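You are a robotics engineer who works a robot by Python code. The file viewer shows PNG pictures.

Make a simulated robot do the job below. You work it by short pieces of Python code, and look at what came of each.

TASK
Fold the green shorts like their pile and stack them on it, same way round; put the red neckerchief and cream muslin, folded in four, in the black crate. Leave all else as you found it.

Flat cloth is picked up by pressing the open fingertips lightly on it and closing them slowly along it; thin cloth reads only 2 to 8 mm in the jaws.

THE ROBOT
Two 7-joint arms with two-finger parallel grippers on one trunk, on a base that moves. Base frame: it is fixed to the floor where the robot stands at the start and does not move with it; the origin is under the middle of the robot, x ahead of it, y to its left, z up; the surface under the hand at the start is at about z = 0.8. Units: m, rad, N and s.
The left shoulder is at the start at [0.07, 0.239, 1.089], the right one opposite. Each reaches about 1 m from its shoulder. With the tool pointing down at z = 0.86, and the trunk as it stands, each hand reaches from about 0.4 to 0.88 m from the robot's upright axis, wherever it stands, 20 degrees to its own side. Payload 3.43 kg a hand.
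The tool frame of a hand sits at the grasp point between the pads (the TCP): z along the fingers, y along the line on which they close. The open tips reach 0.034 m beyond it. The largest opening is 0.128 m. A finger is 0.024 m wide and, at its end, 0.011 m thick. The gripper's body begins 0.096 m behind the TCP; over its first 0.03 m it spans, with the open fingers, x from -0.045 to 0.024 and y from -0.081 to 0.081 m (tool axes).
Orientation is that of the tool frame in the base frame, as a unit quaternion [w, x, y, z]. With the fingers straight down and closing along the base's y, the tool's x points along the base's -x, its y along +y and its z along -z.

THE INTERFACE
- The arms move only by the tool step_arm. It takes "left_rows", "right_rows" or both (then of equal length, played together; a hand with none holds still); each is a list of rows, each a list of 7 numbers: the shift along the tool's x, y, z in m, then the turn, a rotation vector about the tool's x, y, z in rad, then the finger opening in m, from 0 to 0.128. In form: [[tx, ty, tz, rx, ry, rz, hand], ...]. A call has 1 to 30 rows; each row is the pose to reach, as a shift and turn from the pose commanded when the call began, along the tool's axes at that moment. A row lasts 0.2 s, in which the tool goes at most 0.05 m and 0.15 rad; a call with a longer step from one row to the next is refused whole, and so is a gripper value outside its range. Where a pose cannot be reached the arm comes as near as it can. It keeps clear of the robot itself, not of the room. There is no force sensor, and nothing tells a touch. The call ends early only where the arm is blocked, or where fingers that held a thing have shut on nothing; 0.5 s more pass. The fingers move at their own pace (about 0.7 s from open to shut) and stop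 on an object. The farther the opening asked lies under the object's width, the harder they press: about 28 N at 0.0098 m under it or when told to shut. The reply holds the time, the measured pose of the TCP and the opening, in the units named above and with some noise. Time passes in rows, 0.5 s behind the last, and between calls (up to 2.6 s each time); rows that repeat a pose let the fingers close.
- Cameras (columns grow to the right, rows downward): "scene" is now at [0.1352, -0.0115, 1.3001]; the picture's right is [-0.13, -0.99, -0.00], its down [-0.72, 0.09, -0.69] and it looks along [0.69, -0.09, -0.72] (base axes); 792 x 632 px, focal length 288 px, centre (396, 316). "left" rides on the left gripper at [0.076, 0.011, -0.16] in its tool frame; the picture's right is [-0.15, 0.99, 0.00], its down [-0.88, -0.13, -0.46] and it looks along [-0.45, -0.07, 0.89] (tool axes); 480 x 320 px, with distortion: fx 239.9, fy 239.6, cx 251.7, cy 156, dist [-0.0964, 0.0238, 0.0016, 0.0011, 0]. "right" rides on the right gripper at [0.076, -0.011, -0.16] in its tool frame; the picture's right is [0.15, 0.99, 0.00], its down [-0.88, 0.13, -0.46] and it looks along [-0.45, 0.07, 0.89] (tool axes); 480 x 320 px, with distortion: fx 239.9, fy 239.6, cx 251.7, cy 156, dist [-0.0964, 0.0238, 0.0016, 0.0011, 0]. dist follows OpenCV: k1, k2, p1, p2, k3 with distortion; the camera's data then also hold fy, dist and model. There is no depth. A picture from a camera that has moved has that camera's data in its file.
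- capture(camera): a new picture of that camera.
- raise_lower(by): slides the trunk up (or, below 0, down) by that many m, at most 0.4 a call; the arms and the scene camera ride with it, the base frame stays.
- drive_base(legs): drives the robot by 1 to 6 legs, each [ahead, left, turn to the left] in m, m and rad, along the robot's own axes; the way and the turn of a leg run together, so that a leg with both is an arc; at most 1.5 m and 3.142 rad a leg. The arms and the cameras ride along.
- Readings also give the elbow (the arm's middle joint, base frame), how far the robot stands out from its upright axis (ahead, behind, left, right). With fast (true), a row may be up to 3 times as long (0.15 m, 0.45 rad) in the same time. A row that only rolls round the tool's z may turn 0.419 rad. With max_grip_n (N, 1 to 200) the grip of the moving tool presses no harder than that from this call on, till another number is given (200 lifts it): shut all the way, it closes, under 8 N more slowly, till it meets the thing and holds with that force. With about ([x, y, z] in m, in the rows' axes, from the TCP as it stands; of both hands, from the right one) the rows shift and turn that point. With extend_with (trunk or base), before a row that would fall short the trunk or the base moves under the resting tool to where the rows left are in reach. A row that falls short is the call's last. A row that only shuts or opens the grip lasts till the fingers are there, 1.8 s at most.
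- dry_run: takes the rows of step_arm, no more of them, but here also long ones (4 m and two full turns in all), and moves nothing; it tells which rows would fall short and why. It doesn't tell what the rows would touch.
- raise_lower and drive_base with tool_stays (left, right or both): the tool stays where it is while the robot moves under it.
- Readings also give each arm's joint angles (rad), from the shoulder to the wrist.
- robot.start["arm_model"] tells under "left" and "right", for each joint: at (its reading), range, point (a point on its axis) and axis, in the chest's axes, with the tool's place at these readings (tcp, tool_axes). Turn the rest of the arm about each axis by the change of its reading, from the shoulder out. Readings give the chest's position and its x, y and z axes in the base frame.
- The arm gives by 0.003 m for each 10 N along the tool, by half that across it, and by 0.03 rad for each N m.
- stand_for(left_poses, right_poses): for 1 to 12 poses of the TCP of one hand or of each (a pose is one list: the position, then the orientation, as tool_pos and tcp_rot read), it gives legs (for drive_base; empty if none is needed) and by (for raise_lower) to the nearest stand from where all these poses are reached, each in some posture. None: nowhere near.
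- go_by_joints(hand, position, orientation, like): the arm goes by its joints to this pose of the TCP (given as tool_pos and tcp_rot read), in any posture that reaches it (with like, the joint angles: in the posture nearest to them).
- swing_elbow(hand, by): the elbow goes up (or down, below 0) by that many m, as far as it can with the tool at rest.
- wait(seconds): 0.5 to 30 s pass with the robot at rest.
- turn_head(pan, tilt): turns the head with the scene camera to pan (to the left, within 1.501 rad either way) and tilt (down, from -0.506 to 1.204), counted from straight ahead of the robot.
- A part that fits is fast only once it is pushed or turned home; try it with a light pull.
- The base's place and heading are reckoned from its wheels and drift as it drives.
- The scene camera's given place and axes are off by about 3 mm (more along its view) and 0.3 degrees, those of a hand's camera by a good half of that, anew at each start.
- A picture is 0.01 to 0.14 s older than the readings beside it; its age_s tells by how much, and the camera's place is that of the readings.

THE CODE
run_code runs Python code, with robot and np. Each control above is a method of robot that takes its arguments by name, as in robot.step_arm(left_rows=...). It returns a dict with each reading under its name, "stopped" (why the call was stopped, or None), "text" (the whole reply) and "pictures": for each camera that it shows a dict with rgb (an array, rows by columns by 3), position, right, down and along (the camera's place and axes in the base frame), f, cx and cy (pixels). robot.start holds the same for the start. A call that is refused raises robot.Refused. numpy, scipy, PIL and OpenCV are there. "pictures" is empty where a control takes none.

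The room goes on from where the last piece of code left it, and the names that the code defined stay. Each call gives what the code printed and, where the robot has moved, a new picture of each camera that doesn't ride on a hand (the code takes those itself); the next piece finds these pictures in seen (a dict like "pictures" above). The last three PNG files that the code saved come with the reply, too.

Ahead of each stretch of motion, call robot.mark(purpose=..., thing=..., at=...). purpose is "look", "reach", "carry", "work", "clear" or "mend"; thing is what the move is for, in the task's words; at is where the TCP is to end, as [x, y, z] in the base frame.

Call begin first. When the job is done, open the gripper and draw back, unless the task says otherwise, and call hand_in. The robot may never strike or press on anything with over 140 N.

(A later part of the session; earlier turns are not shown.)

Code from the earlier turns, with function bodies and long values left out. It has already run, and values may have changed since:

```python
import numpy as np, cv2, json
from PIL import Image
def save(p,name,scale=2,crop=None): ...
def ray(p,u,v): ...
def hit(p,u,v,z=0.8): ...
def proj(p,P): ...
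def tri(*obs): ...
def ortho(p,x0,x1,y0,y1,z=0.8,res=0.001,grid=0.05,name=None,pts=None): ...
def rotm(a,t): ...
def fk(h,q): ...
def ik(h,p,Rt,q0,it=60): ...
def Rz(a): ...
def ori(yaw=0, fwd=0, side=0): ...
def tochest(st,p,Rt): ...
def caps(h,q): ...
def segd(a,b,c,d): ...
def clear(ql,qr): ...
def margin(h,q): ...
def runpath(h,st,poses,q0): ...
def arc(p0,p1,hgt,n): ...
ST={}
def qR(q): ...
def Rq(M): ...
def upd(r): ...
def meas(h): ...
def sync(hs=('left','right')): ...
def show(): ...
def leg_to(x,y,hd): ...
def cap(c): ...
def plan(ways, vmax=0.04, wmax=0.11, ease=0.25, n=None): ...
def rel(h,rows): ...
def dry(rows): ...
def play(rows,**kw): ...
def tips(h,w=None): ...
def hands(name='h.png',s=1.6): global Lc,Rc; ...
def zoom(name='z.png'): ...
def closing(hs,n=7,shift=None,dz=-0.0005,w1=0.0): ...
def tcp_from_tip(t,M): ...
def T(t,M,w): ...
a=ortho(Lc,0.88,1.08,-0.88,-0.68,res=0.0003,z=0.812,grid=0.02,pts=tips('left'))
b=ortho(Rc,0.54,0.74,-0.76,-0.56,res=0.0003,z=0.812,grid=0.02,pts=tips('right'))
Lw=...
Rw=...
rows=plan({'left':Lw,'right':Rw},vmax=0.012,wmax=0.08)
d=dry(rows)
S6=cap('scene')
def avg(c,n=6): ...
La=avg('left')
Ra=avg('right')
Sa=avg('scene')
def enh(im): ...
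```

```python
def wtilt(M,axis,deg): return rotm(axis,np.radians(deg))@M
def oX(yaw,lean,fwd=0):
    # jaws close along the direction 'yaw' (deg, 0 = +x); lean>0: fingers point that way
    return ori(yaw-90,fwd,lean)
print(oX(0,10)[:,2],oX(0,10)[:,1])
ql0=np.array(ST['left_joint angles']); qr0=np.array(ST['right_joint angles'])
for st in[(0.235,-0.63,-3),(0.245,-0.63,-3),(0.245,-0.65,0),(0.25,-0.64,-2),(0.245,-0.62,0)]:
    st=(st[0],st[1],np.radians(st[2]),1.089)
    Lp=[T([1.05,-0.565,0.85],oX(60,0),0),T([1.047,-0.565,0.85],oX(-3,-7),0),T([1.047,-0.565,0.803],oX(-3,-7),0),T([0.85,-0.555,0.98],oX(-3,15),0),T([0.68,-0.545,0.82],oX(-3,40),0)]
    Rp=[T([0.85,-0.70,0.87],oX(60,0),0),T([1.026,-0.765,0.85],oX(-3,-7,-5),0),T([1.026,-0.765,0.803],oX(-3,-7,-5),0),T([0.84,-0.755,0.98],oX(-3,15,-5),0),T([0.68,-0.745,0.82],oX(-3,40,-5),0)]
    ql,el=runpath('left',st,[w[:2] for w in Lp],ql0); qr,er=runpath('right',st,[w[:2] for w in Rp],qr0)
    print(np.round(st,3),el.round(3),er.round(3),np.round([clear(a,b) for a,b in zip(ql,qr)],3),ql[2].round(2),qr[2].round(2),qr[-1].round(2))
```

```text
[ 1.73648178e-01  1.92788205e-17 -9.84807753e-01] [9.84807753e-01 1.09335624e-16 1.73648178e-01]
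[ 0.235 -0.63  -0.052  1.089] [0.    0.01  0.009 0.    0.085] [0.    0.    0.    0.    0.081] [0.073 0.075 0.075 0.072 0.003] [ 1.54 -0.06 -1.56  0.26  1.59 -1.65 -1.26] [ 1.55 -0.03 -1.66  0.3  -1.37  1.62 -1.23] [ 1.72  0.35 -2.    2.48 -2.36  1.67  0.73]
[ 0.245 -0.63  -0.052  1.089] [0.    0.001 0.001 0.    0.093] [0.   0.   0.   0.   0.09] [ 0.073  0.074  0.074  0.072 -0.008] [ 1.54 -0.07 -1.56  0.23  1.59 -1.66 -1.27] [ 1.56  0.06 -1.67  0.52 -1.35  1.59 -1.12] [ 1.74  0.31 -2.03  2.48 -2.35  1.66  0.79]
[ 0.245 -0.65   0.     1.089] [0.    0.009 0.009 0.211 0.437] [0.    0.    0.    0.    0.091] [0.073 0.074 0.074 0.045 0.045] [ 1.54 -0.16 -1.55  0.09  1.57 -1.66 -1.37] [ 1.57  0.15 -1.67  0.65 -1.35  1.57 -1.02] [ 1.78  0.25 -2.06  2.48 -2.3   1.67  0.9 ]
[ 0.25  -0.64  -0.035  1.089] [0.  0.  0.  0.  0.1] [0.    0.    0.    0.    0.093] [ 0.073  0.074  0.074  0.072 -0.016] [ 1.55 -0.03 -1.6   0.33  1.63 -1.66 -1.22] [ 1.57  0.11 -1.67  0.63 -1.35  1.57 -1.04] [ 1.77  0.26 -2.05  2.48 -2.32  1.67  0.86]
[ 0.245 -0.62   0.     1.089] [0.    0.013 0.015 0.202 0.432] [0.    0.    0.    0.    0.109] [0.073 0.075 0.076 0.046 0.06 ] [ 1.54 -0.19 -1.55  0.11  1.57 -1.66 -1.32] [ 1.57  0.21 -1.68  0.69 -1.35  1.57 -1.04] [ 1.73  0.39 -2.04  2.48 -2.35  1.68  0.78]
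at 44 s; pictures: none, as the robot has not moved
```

```python
def test(st,aL,aR,bL,bR):
    st=(st[0],st[1],np.radians(st[2]),1.089)
    Lp=[T([1.035,-0.545,0.85],ori(-3,aL,-8),0),T([1.035,-0.545,0.803],ori(-3,aL,-8),0),T([0.845,-0.55,0.98],ori(-3,(aL+bL)/2,-8),0),T([0.665,-0.545,0.82],ori(-3,bL,-8),0),
        T([0.75,-0.52,0.88],oX(45,0),0),T([0.835,-0.515,0.803],oX(-3,-10),0),T([0.75,-0.58,1.0],oX(-20,0),0),T([0.76,-0.8,1.09],oX(-60,10),0),T([0.745,-1.10,1.08],oX(-96,20),0),T([0.755,-0.95,0.93],oX(-96,35),0),T([0.76,-0.845,0.845],oX(-96,45),0)]
    Rp=[T([1.012,-0.80,0.85],ori(-3,aR,8),0),T([1.012,-0.80,0.803],ori(-3,aR,8),0),T([0.832,-0.78,0.98],ori(-3,(aR+bR)/2,8),0),T([0.66,-0.77,0.82],ori(-3,bR,8),0),
        T([0.75,-0.75,0.88],oX(45,0),0),T([0.825,-0.745,0.803],oX(-3,-10),0),T([0.67,-0.795,1.0],oX(-20,0),0),T([0.56,-0.915,1.09],oX(-60,10),0),T([0.515,-1.075,1.08],oX(-96,20),0),T([0.525,-0.925,0.93],oX(-96,35),0),T([0.53,-0.82,0.845],oX(-96,45),0)]
    ql,el=runpath('left',st,[w[:2] for w in Lp],ql0); qr,er=runpath('right',st,[w[:2] for w in Rp],qr0)
    print(np.round(st,3),'\n L',el.round(2),np.round([margin('left',q) for q in ql],2),'\n R',er.round(2),np.round([margin('right',q) for q in qr],2),'\n c',np.round([clear(a,b) for a,b in zip(ql,qr)],2))
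test((0.205,-0.565,-29.4),0,35,10,45)
test((0.2,-0.67,-18),5,27,20,45)
test((0.19,-0.70,-18),8,28,25,45)
test((0.2,-0.70,-22),5,30,20,45)
```

```text
[ 0.205 -0.565 -0.513  1.089] 
 L [0.   0.   0.   0.06 0.   0.   0.   0.   0.   0.   0.  ] [0.48 0.55 0.33 0.03 0.24 0.44 0.24 0.28 0.13 0.82 0.52] 
 R [0. 0. 0. 0. 0. 0. 0. 0. 0. 0. 0.] [0.34 0.33 0.65 0.05 0.38 0.18 0.33 0.27 0.14 0.26 0.2 ] 
 c [0.13 0.13 0.1  0.12 0.08 0.08 0.08 0.09 0.08 0.09 0.09]
[ 0.2   -0.67  -0.314  1.089] 
 L [0.   0.   0.   0.09 0.   0.   0.   0.   0.   0.   0.  ] [0.53 0.61 0.4  0.03 0.32 0.41 0.23 0.3  0.2  0.76 0.53] 
 R [0.   0.   0.   0.01 0.   0.   0.   0.   0.   0.   0.  ] [0.4  0.4  0.61 0.03 0.48 0.28 0.48 0.38 0.22 0.21 0.08] 
 c [0.12 0.12 0.09 0.13 0.08 0.08 0.08 0.09 0.08 0.09 0.09]
[ 0.19  -0.7   -0.314  1.089] 
 L [0.   0.   0.   0.11 0.   0.   0.   0.   0.   0.   0.  ] [0.58 0.65 0.42 0.03 0.34 0.38 0.2  0.28 0.29 0.72 0.52] 
 R [0. 0. 0. 0. 0. 0. 0. 0. 0. 0. 0.] [0.33 0.33 0.58 0.08 0.38 0.2  0.34 0.29 0.14 0.28 0.05] 
 c [0.12 0.12 0.09 0.14 0.08 0.08 0.08 0.09 0.09 0.09 0.09]
[ 0.2   -0.7   -0.384  1.089] 
 L [0.   0.   0.   0.11 0.   0.   0.   0.   0.   0.   0.  ] [0.54 0.61 0.36 0.03 0.26 0.38 0.16 0.25 0.39 0.63 0.43] 
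 R [0. 0. 0. 0. 0. 0. 0. 0. 0. 0. 0.] [0.26 0.26 0.51 0.1  0.33 0.11 0.34 0.3  0.17 0.3  0.07] 
 c [0.12 0.12 0.09 0.16 0.08 0.08 0.08 0.09 0.09 0.09 0.09]
at 44 s; pictures: none, as the robot has not moved
```

```python
sync()
Lw=[T([1.03,-0.66,0.87],ori(-2,8,-4),0.048),T([1.036,-0.54,0.845],ori(-3,0,-7),0.056)]
Rw=[T([0.84,-0.765,0.88],ori(-2,17,3),0.048),T([1.012,-0.803,0.85],ori(-3,29,7),0.056)]
rows=plan({'left':Lw,'right':Rw})
d=dry(rows); print(d['text'],len(rows['left']))
if d['text'].startswith('every row'):
    robot.mark(purpose='reach',thing='green shorts',at=[1.036,-0.536,0.838])
    play(rows); show(); hands()
    a=ortho(Lc,0.92,1.12,-0.64,-0.44,res=0.0003,z=0.808,grid=0.02,pts=tips('left'))
    b=ortho(Rc,0.90,1.10,-0.90,-0.70,res=0.0003,z=0.808,grid=0.02,pts=tips('right'))
    Image.fromarray(np.hstack([a[:660,:660],b[:660,:660]])).save('o2.png')
    S7=cap('scene'); ortho(S7,0.5,1.15,-0.95,-0.35,res=0.0007,z=0.806,name='o.png')
```

```text
every row is in reach 14
left [ 1.0365 -0.5355  0.8792] cmd [ 1.0362 -0.5359  0.8787] z [-0.01 -0.12 -0.99] y [ 0.05  0.99 -0.12] w 0.0546 q [1.607, 0.885, -1.55, 1.25, 1.658, -1.534, 0.826] elb [0.793, -0.269, 1.1]
right [ 0.9964 -0.8051  0.8797] cmd [ 0.9953 -0.8058  0.8795] z [ 0.49  0.08 -0.87] y [0.05 0.99 0.12] w 0.0537 q [1.55, -0.131, -1.517, 0.834, -1.787, 1.098, -2.573] elb [0.558, -0.942, 1.081]
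t 47.8 base [0.2051, -0.5654, -0.513] chest [0.21, -0.5707, 1.0882] stopped None
at 48 s; pictures: scene, h.png, o2.png, o.png
```

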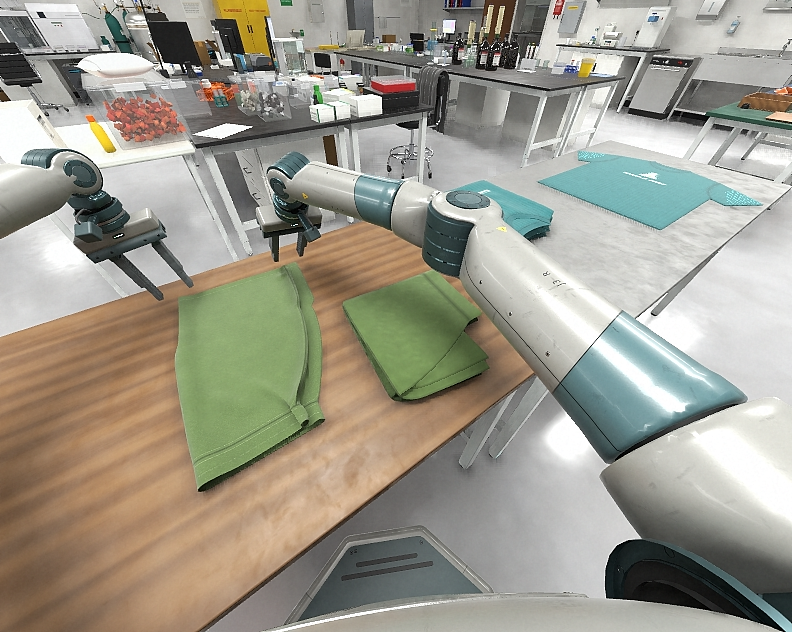

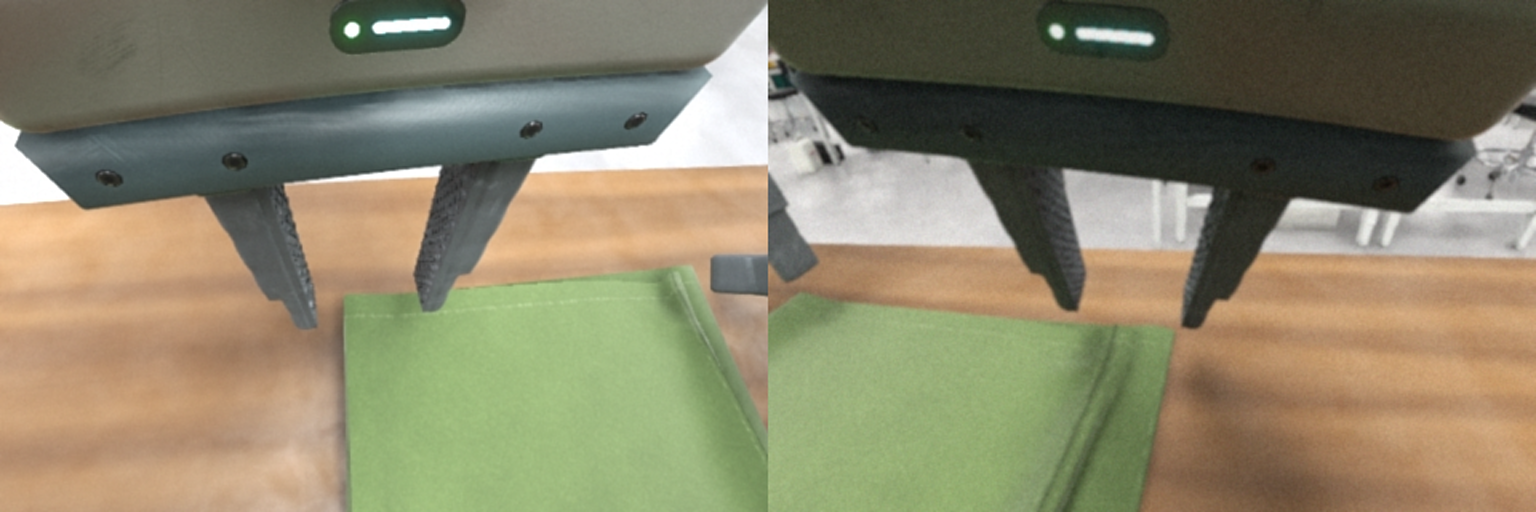

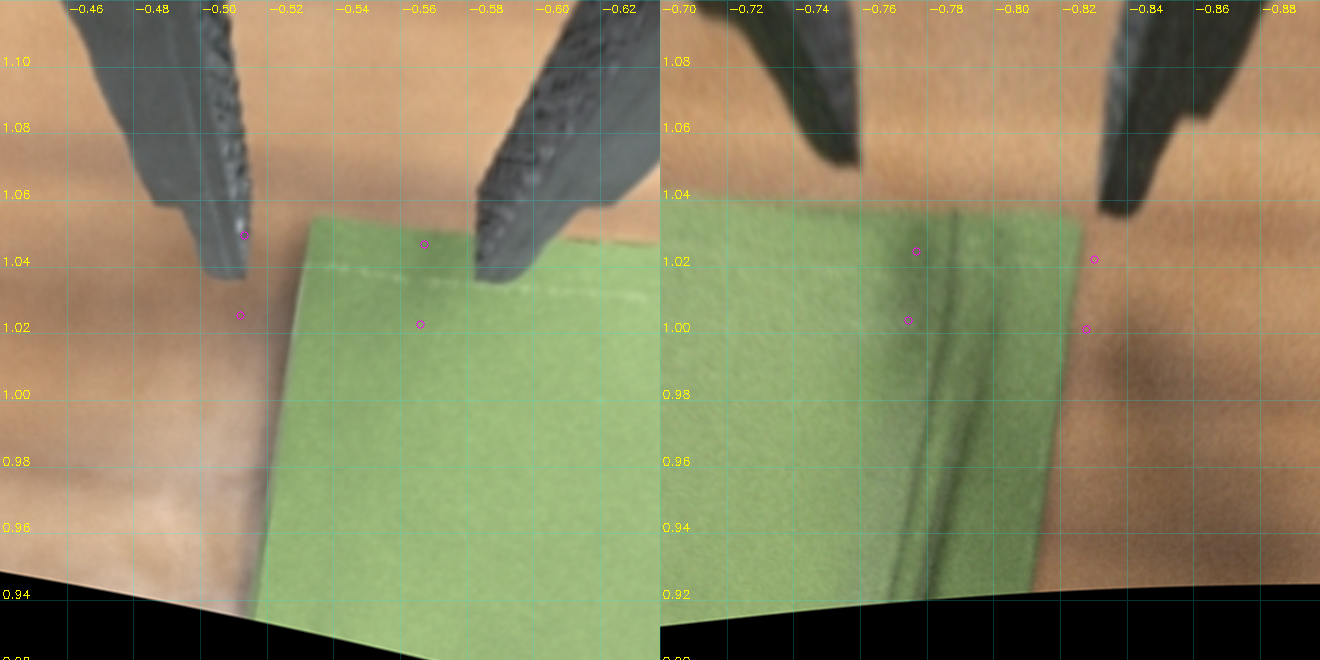

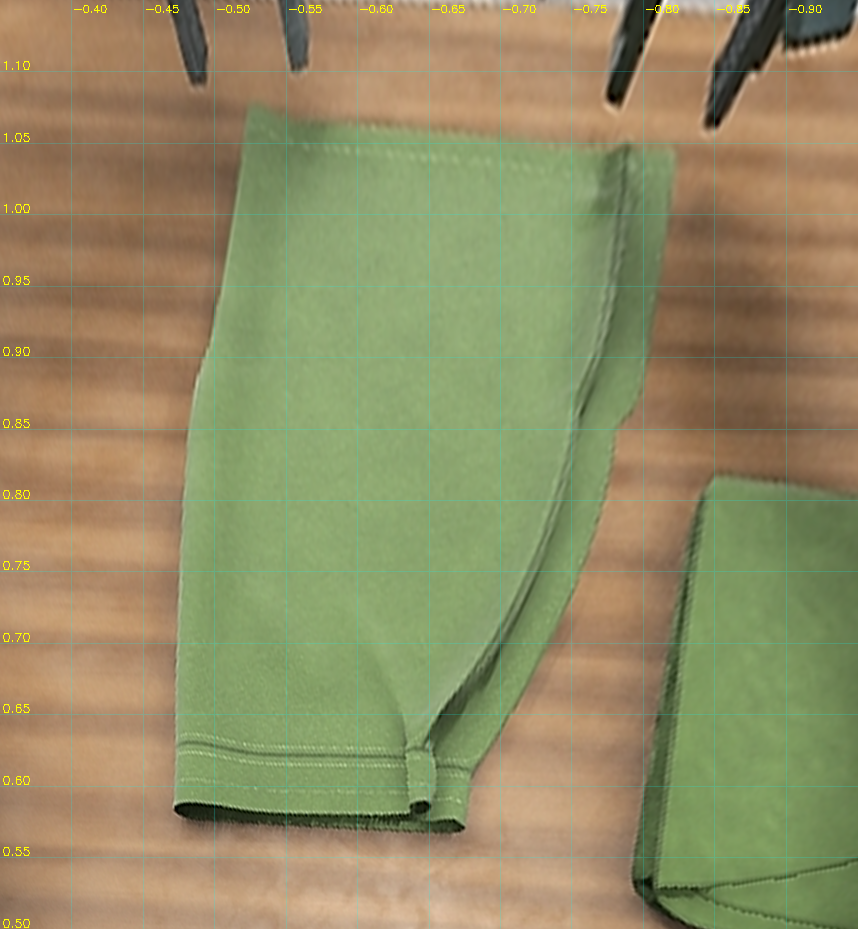

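```python
def byinner(c,M,w,s,cx=0.0):
    # pose with the inner finger's inner edge at point c; s=+1: the outer finger is on the tool's +y side
    return (np.array(c,float)-M@np.array([cx,-s*w/2,0.034]),M,w)
def pinch_rows(c,Mf,w0,s,cx=0.0,n=8,t0=4,t1=9,wend=0.006):
    out=[]
    for i in range(1,n+1):
        f=i/n; w=w0*(1-f); M=Mf(t0+(t1-t0)*f**1.5)
        p,_,_=byinner(c,M,max(w,wend),s,cx); out.append((p,M,w))
    return out
cL=[1.027,-0.574,0.8035]; cR=[1.003,-0.775,0.8035]
MfL=lambda t:ori(-5,0,-t); MfR=lambda t:ori(-5,28,t)
sync()
rows=plan({'left':[byinner(cL,MfL(4),0.056,1)],'right':[byinner(cR,MfR(4),0.056,-1,0.012)]},vmax=0.012)
play(rows); show(); hands(); zoom('z0.png'); print(np.round(tips('left'),4),np.round(tips('right'),4))
```

```text
left [ 1.0299 -0.5436  0.8366] cmd [ 1.0296 -0.5438  0.8355] z [-0.01 -0.08 -1.  ] y [ 0.09  0.99 -0.08] w 0.0546 q [1.548, 0.864, -1.566, 1.272, 1.607, -1.496, 0.826] elb [0.796, -0.278, 1.082]
right [ 0.995  -0.8043  0.8379] cmd [ 0.995  -0.8048  0.8371] z [ 0.47  0.02 -0.88] y [0.08 0.99 0.07] w 0.0537 q [1.51, -0.162, -1.573, 0.805, -1.838, 1.079, -2.527] elb [0.561, -0.928, 1.063]
t 49.4 base [0.2051, -0.5654, -0.513] chest [0.2097, -0.5705, 1.0882] stopped None
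[[ 1.0202 -0.518   0.8006]
 [ 1.0441 -0.5201  0.8006]
 [ 1.0153 -0.5722  0.8048]
 [ 1.0392 -0.5744  0.8048]] [[ 1.0029 -0.7756  0.8042]
 [ 1.0239 -0.7781  0.8155]
 [ 0.9984 -0.8289  0.8005]
 [ 1.0194 -0.8315  0.8117]]
at 49 s; pictures: scene, h.png, z0.png
```

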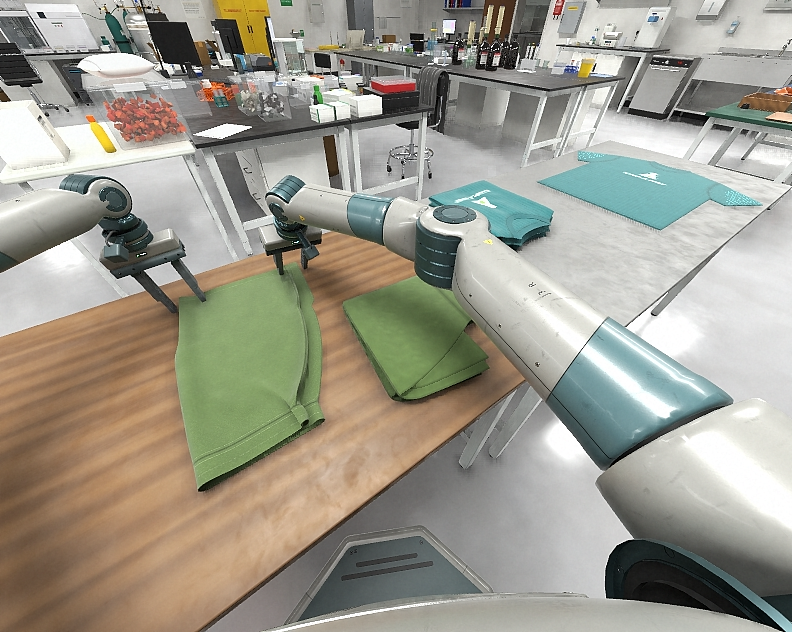

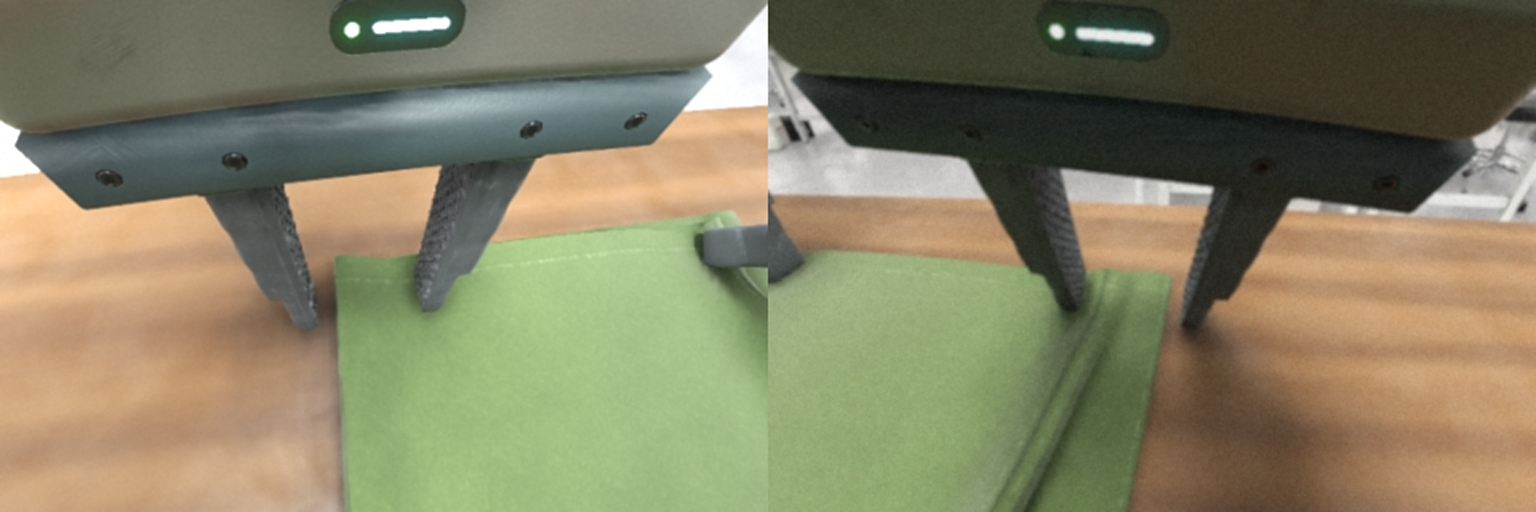

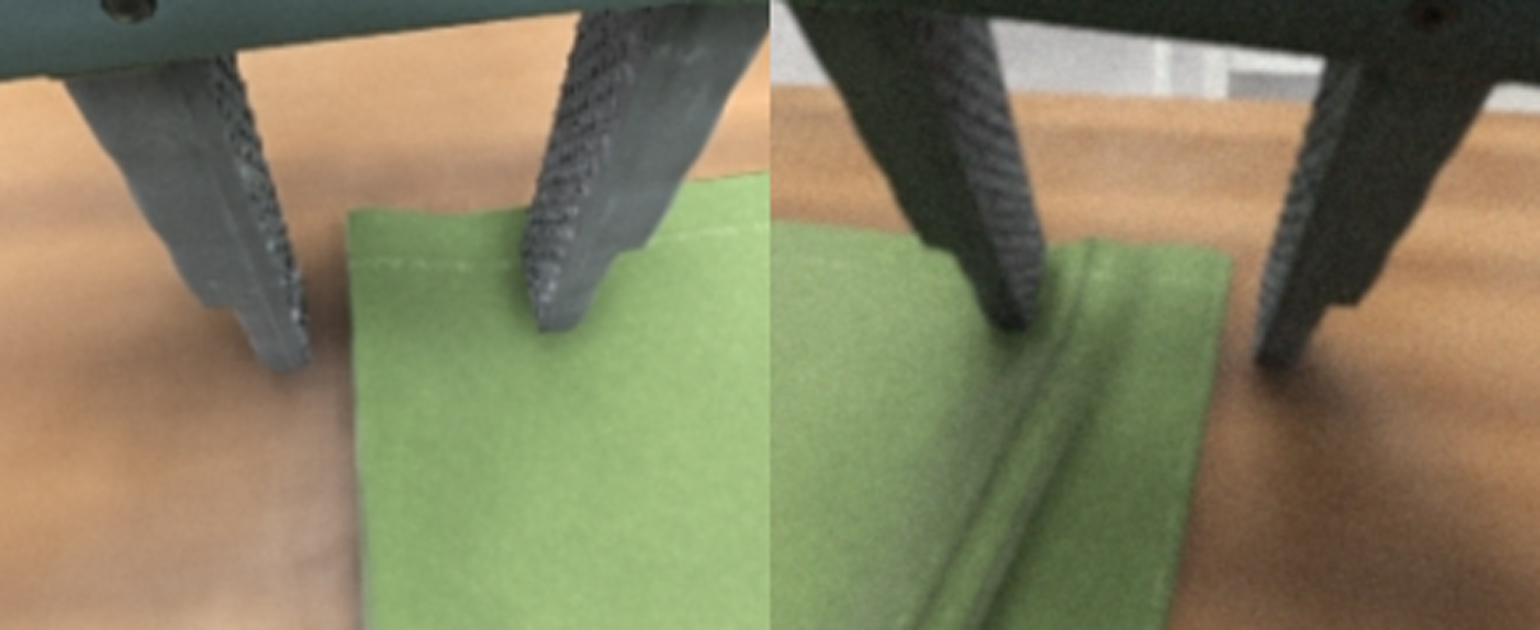

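```python
cL[2]=cR[2]=0.803
rows={'left':pinch_rows(cL,MfL,0.056,1,n=9,t1=8),'right':pinch_rows(cR,MfR,0.056,-1,0.012,n=9,t1=8)}
play(rows); show(); hands(); zoom(); print(np.round(tips('left'),4),np.round(tips('right'),4))
```

```text
left [ 1.0275 -0.565   0.8381] cmd [ 1.0277 -0.5663  0.8363] z [-0.01 -0.14 -0.99] y [ 0.09  0.99 -0.14] w 0.0037 q [1.546, 0.853, -1.562, 1.269, 1.649, -1.449, 0.829] elb [0.797, -0.282, 1.081]
right [ 0.9972 -0.7817  0.8388] cmd [ 0.997  -0.7824  0.8379] z [ 0.47  0.08 -0.88] y [0.09 0.99 0.14] w 0.0037 q [1.497, -0.185, -1.546, 0.784, -1.81, 1.063, -2.513] elb [0.563, -0.919, 1.06]
t 51.5 base [0.2051, -0.5654, -0.513] chest [0.2094, -0.5704, 1.0885] stopped None
[[ 1.0153 -0.5669  0.8042]
 [ 1.0392 -0.5691  0.8042]
 [ 1.015  -0.5705  0.8047]
 [ 1.0389 -0.5727  0.8047]] [[ 1.003  -0.7755  0.8037]
 [ 1.024  -0.779   0.8148]
 [ 1.0027 -0.7791  0.8032]
 [ 1.0237 -0.7826  0.8143]]
at 52 s; pictures: scene, h.png, z.png
```

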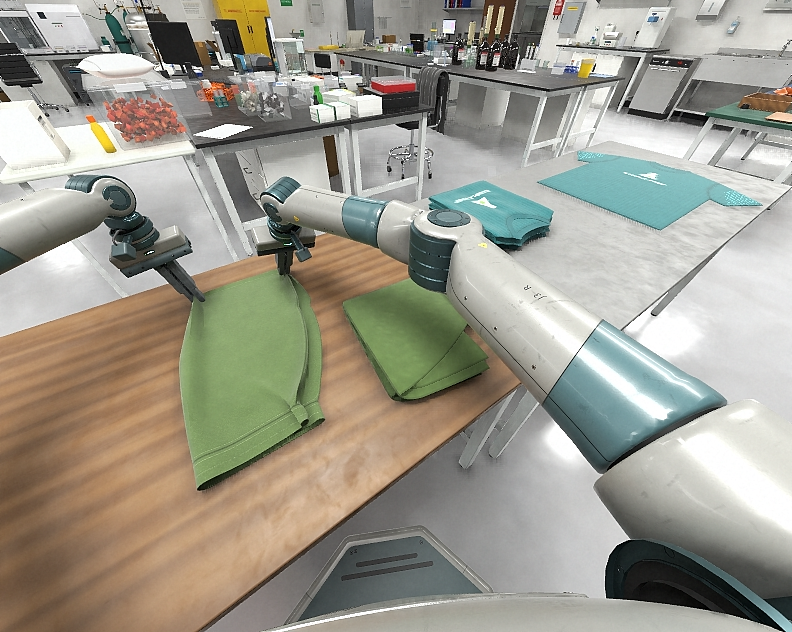

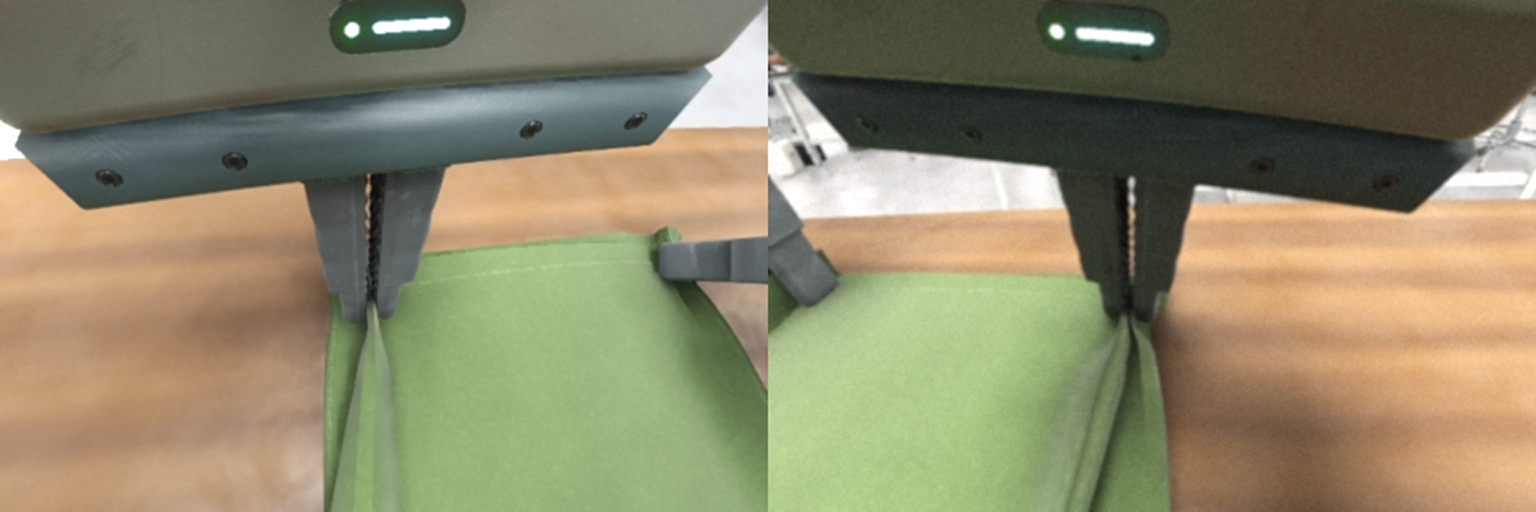

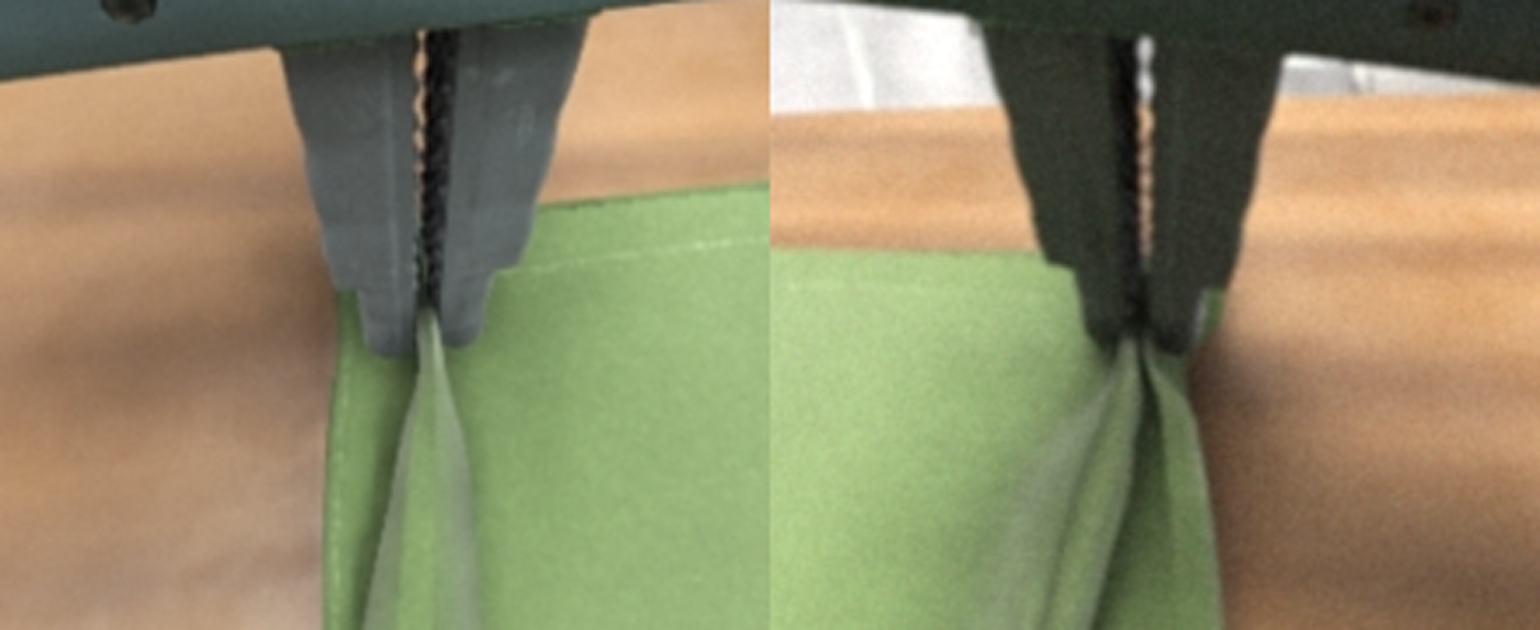

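```python
sync()
Lw=[T([1.020,-0.571,0.83],ori(-5,0,-7),0),T([1.003,-0.570,0.862],ori(-5,1,-5),0)]
Rw=[T([1.006,-0.778,0.834],ori(-5,28,7),0),T([0.988,-0.777,0.866],ori(-5,29,7),0)]
rows=plan({'left':Lw,'right':Rw},vmax=0.016)
robot.mark(purpose='work',thing='green shorts',at=[0.67,-0.555,0.853])
play(rows); show(); hands(); zoom()
S8=cap('scene'); save(S8,'s.png',6,(150,220,350,360))
```

```text
left [ 1.0025 -0.5684  0.8943] cmd [ 1.0027 -0.567   0.8959] z [ 0.01 -0.09 -1.  ] y [ 0.09  0.99 -0.09] w 0.0036 q [1.632, 0.869, -1.548, 1.393, 1.627, -1.562, 0.948] elb [0.794, -0.275, 1.108]
right [ 0.9708 -0.7786  0.8945] cmd [ 0.9713 -0.7792  0.8955] z [ 0.5   0.06 -0.86] y [0.08 0.99 0.12] w 0.0037 q [1.581, -0.089, -1.548, 1.028, -1.834, 1.127, -2.363] elb [0.552, -0.958, 1.094]
t 53.8 base [0.2051, -0.5654, -0.513] chest [0.21, -0.5707, 1.0885] stopped None
at 54 s; pictures: scene, h.png, z.png, s.png
```

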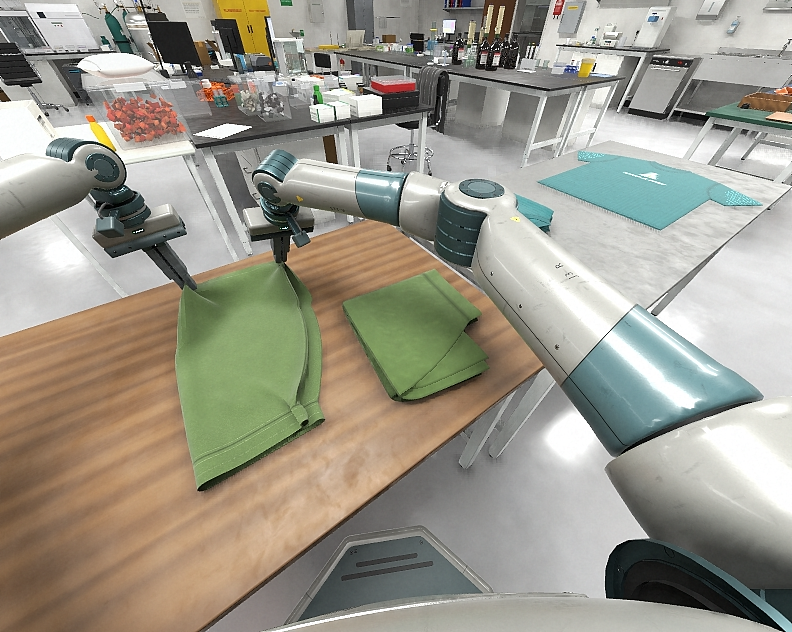

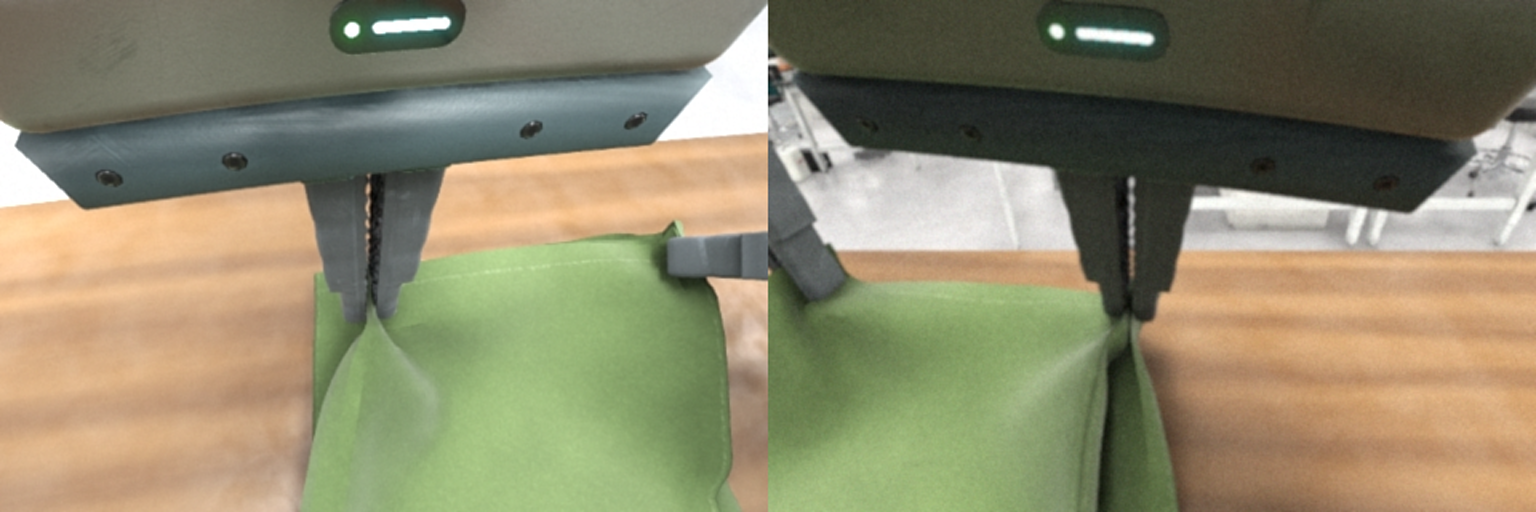

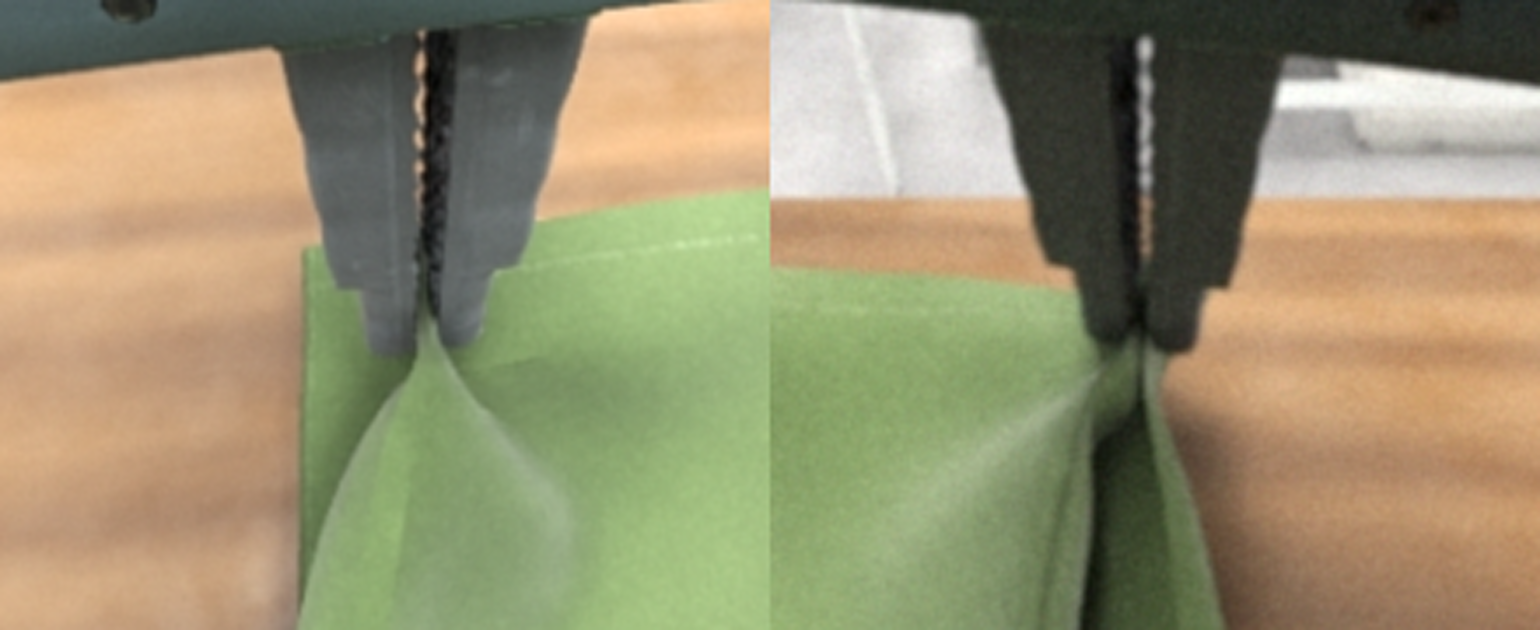

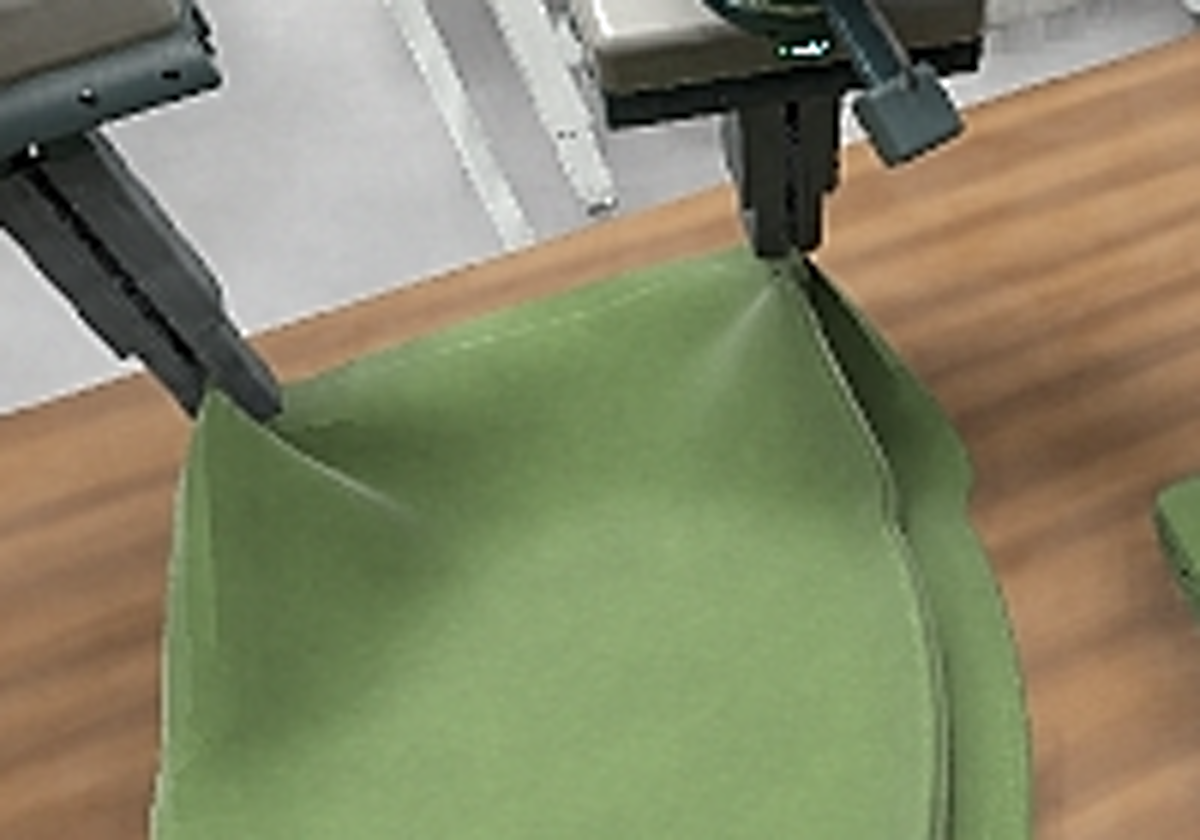

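```python
ortho(avg('left'),0.92,1.12,-0.66,-0.46,res=0.00025,z=0.805,grid=0.02,pts=tips('left'),name='o.png'); print(np.round(tips('left'),4))
```

```text
[[ 0.9911 -0.5685  0.86  ]
 [ 1.015  -0.5706  0.8605]
 [ 0.9908 -0.5721  0.8603]
 [ 1.0147 -0.5742  0.8608]]
at 54 s; pictures: o.png
```

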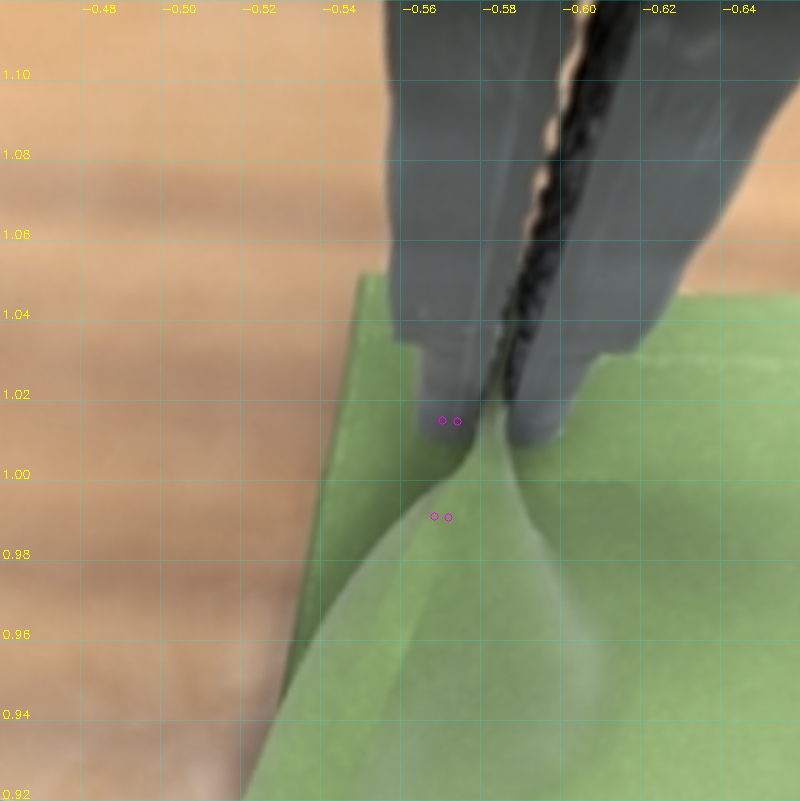

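```python
MfL=lambda t:ori(-8,0,-t)
cL=[1.021,-0.592,0.803]
sync(['left'])
robot.mark(purpose='mend',thing='green shorts',at=[1.024,-0.565,0.836])
a=byinner([cL[0],cL[1],0.811],MfL(-2),0.004,1); a=(a[0],a[1],0.0)
Lw=[a,byinner([cL[0],cL[1],0.807],MfL(-4),0.035,1),byinner([cL[0],cL[1],0.806],MfL(-2),0.058,1),byinner(cL,MfL(4.3),0.058,1)]
rows=plan({'left':Lw},vmax=0.01,wmax=0.05)
print(len(rows['left']),[round(float(r[2]),3) for r in rows['left']])
play(rows); show(); hands(); zoom(); print(np.round(tips('left'),4))
```

```text
15 [0.0, 0.0, 0.0, 0.0, 0.0, 0.0, 0.0, 0.001, 0.023, 0.042, 0.058, 0.058, 0.058, 0.058, 0.058]
left [ 1.0256 -0.5608  0.8368] cmd [ 1.0254 -0.5608  0.8347] z [-0.01 -0.07 -1.  ] y [ 0.14  0.99 -0.07] w 0.0585 q [1.553, 0.836, -1.573, 1.267, 1.613, -1.496, 0.801] elb [0.799, -0.289, 1.082]
right [ 0.9702 -0.7793  0.8947] cmd [ 0.9713 -0.7792  0.8955] z [ 0.5   0.06 -0.86] y [0.08 0.99 0.12] w 0.0037 q [1.583, -0.089, -1.548, 1.028, -1.833, 1.127, -2.363] elb [0.552, -0.959, 1.094]
t 57.4 base [0.2051, -0.5654, -0.513] chest [0.2093, -0.5707, 1.0878] stopped None
[[ 1.0174 -0.5327  0.8007]
 [ 1.0411 -0.5361  0.8007]
 [ 1.0093 -0.5905  0.8051]
 [ 1.0331 -0.5938  0.8051]]
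at 57 s; pictures: scene, h.png, z.png
```

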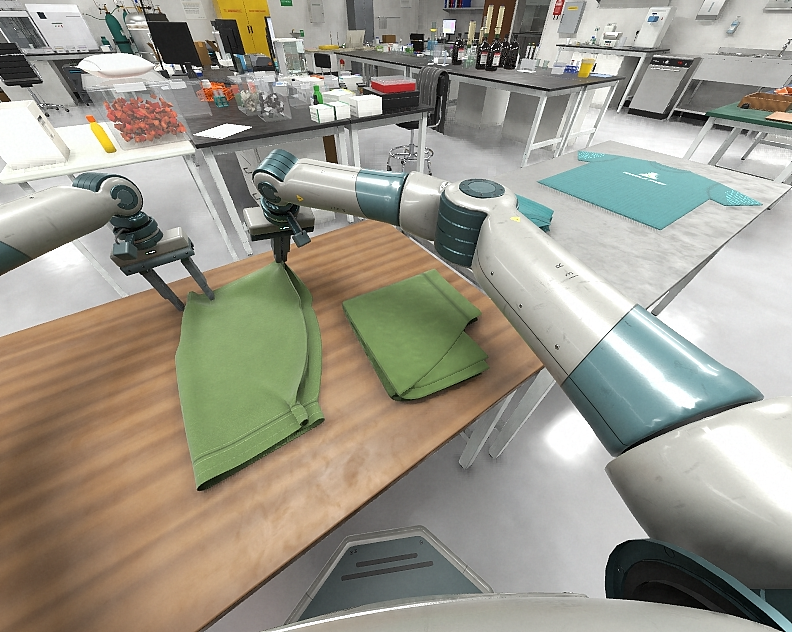

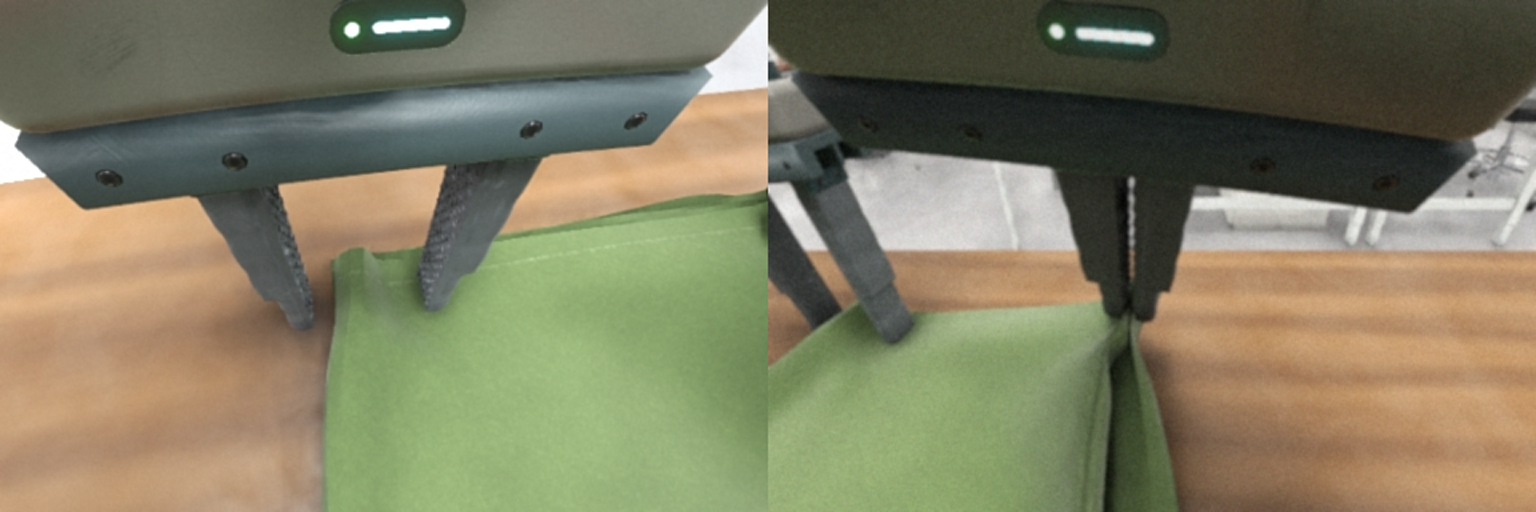

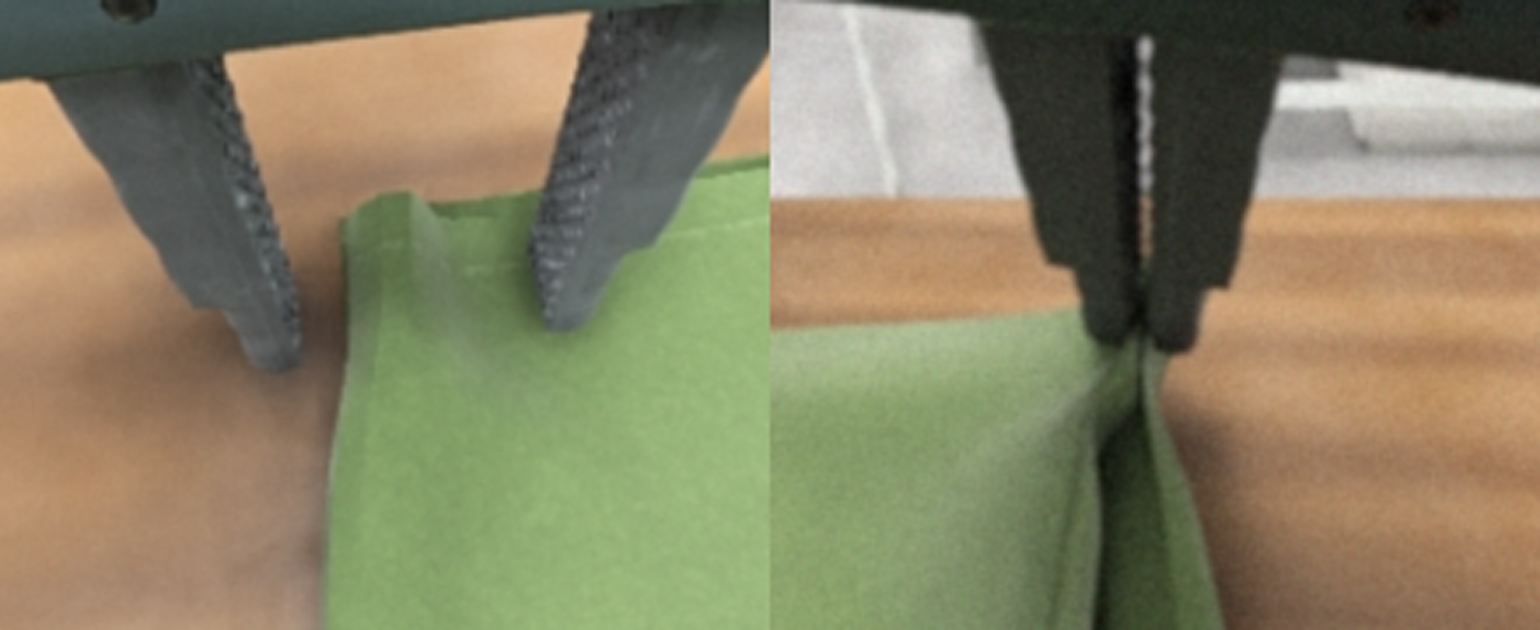

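```python
def pinch2(c,Mf,w0,s,th,cx=0.0,n=10,tmax=13,wend=0.006,extra=0.4):
    out=[]
    for i in range(1,n+1):
        w=w0*(1-i/n); t=min(tmax,np.degrees(np.arcsin(min(1,th/(max(w,wend)+0.011))))+extra); M=Mf(t)
        p,_,_=byinner(c,M,max(w,wend),s,cx); out.append((p,M,w))
    return out
rows={'left':pinch2(cL,MfL,0.058,1,0.0047,n=11)}
play(rows); show(); hands(); zoom(); print(np.round(tips('left'),4))
```

```text
left [ 1.0223 -0.5818  0.8395] cmd [ 1.0225 -0.5815  0.8355] z [-0.04 -0.23 -0.97] y [ 0.13  0.96 -0.24] w 0.0085 q [1.525, 0.86, -1.536, 1.265, 1.714, -1.398, 0.763] elb [0.796, -0.279, 1.076]
right [ 0.97   -0.7794  0.8949] cmd [ 0.9713 -0.7792  0.8955] z [ 0.5   0.06 -0.86] y [0.08 0.99 0.12] w 0.0037 q [1.581, -0.091, -1.548, 1.025, -1.833, 1.127, -2.367] elb [0.552, -0.958, 1.094]
t 59.9 base [0.2051, -0.5654, -0.513] chest [0.2086, -0.5706, 1.088] stopped None
[[ 1.0097 -0.584   0.8055]
 [ 1.0335 -0.5872  0.8054]
 [ 1.0086 -0.5921  0.8075]
 [ 1.0323 -0.5954  0.8074]]
at 60 s; pictures: scene, h.png, z.png
```

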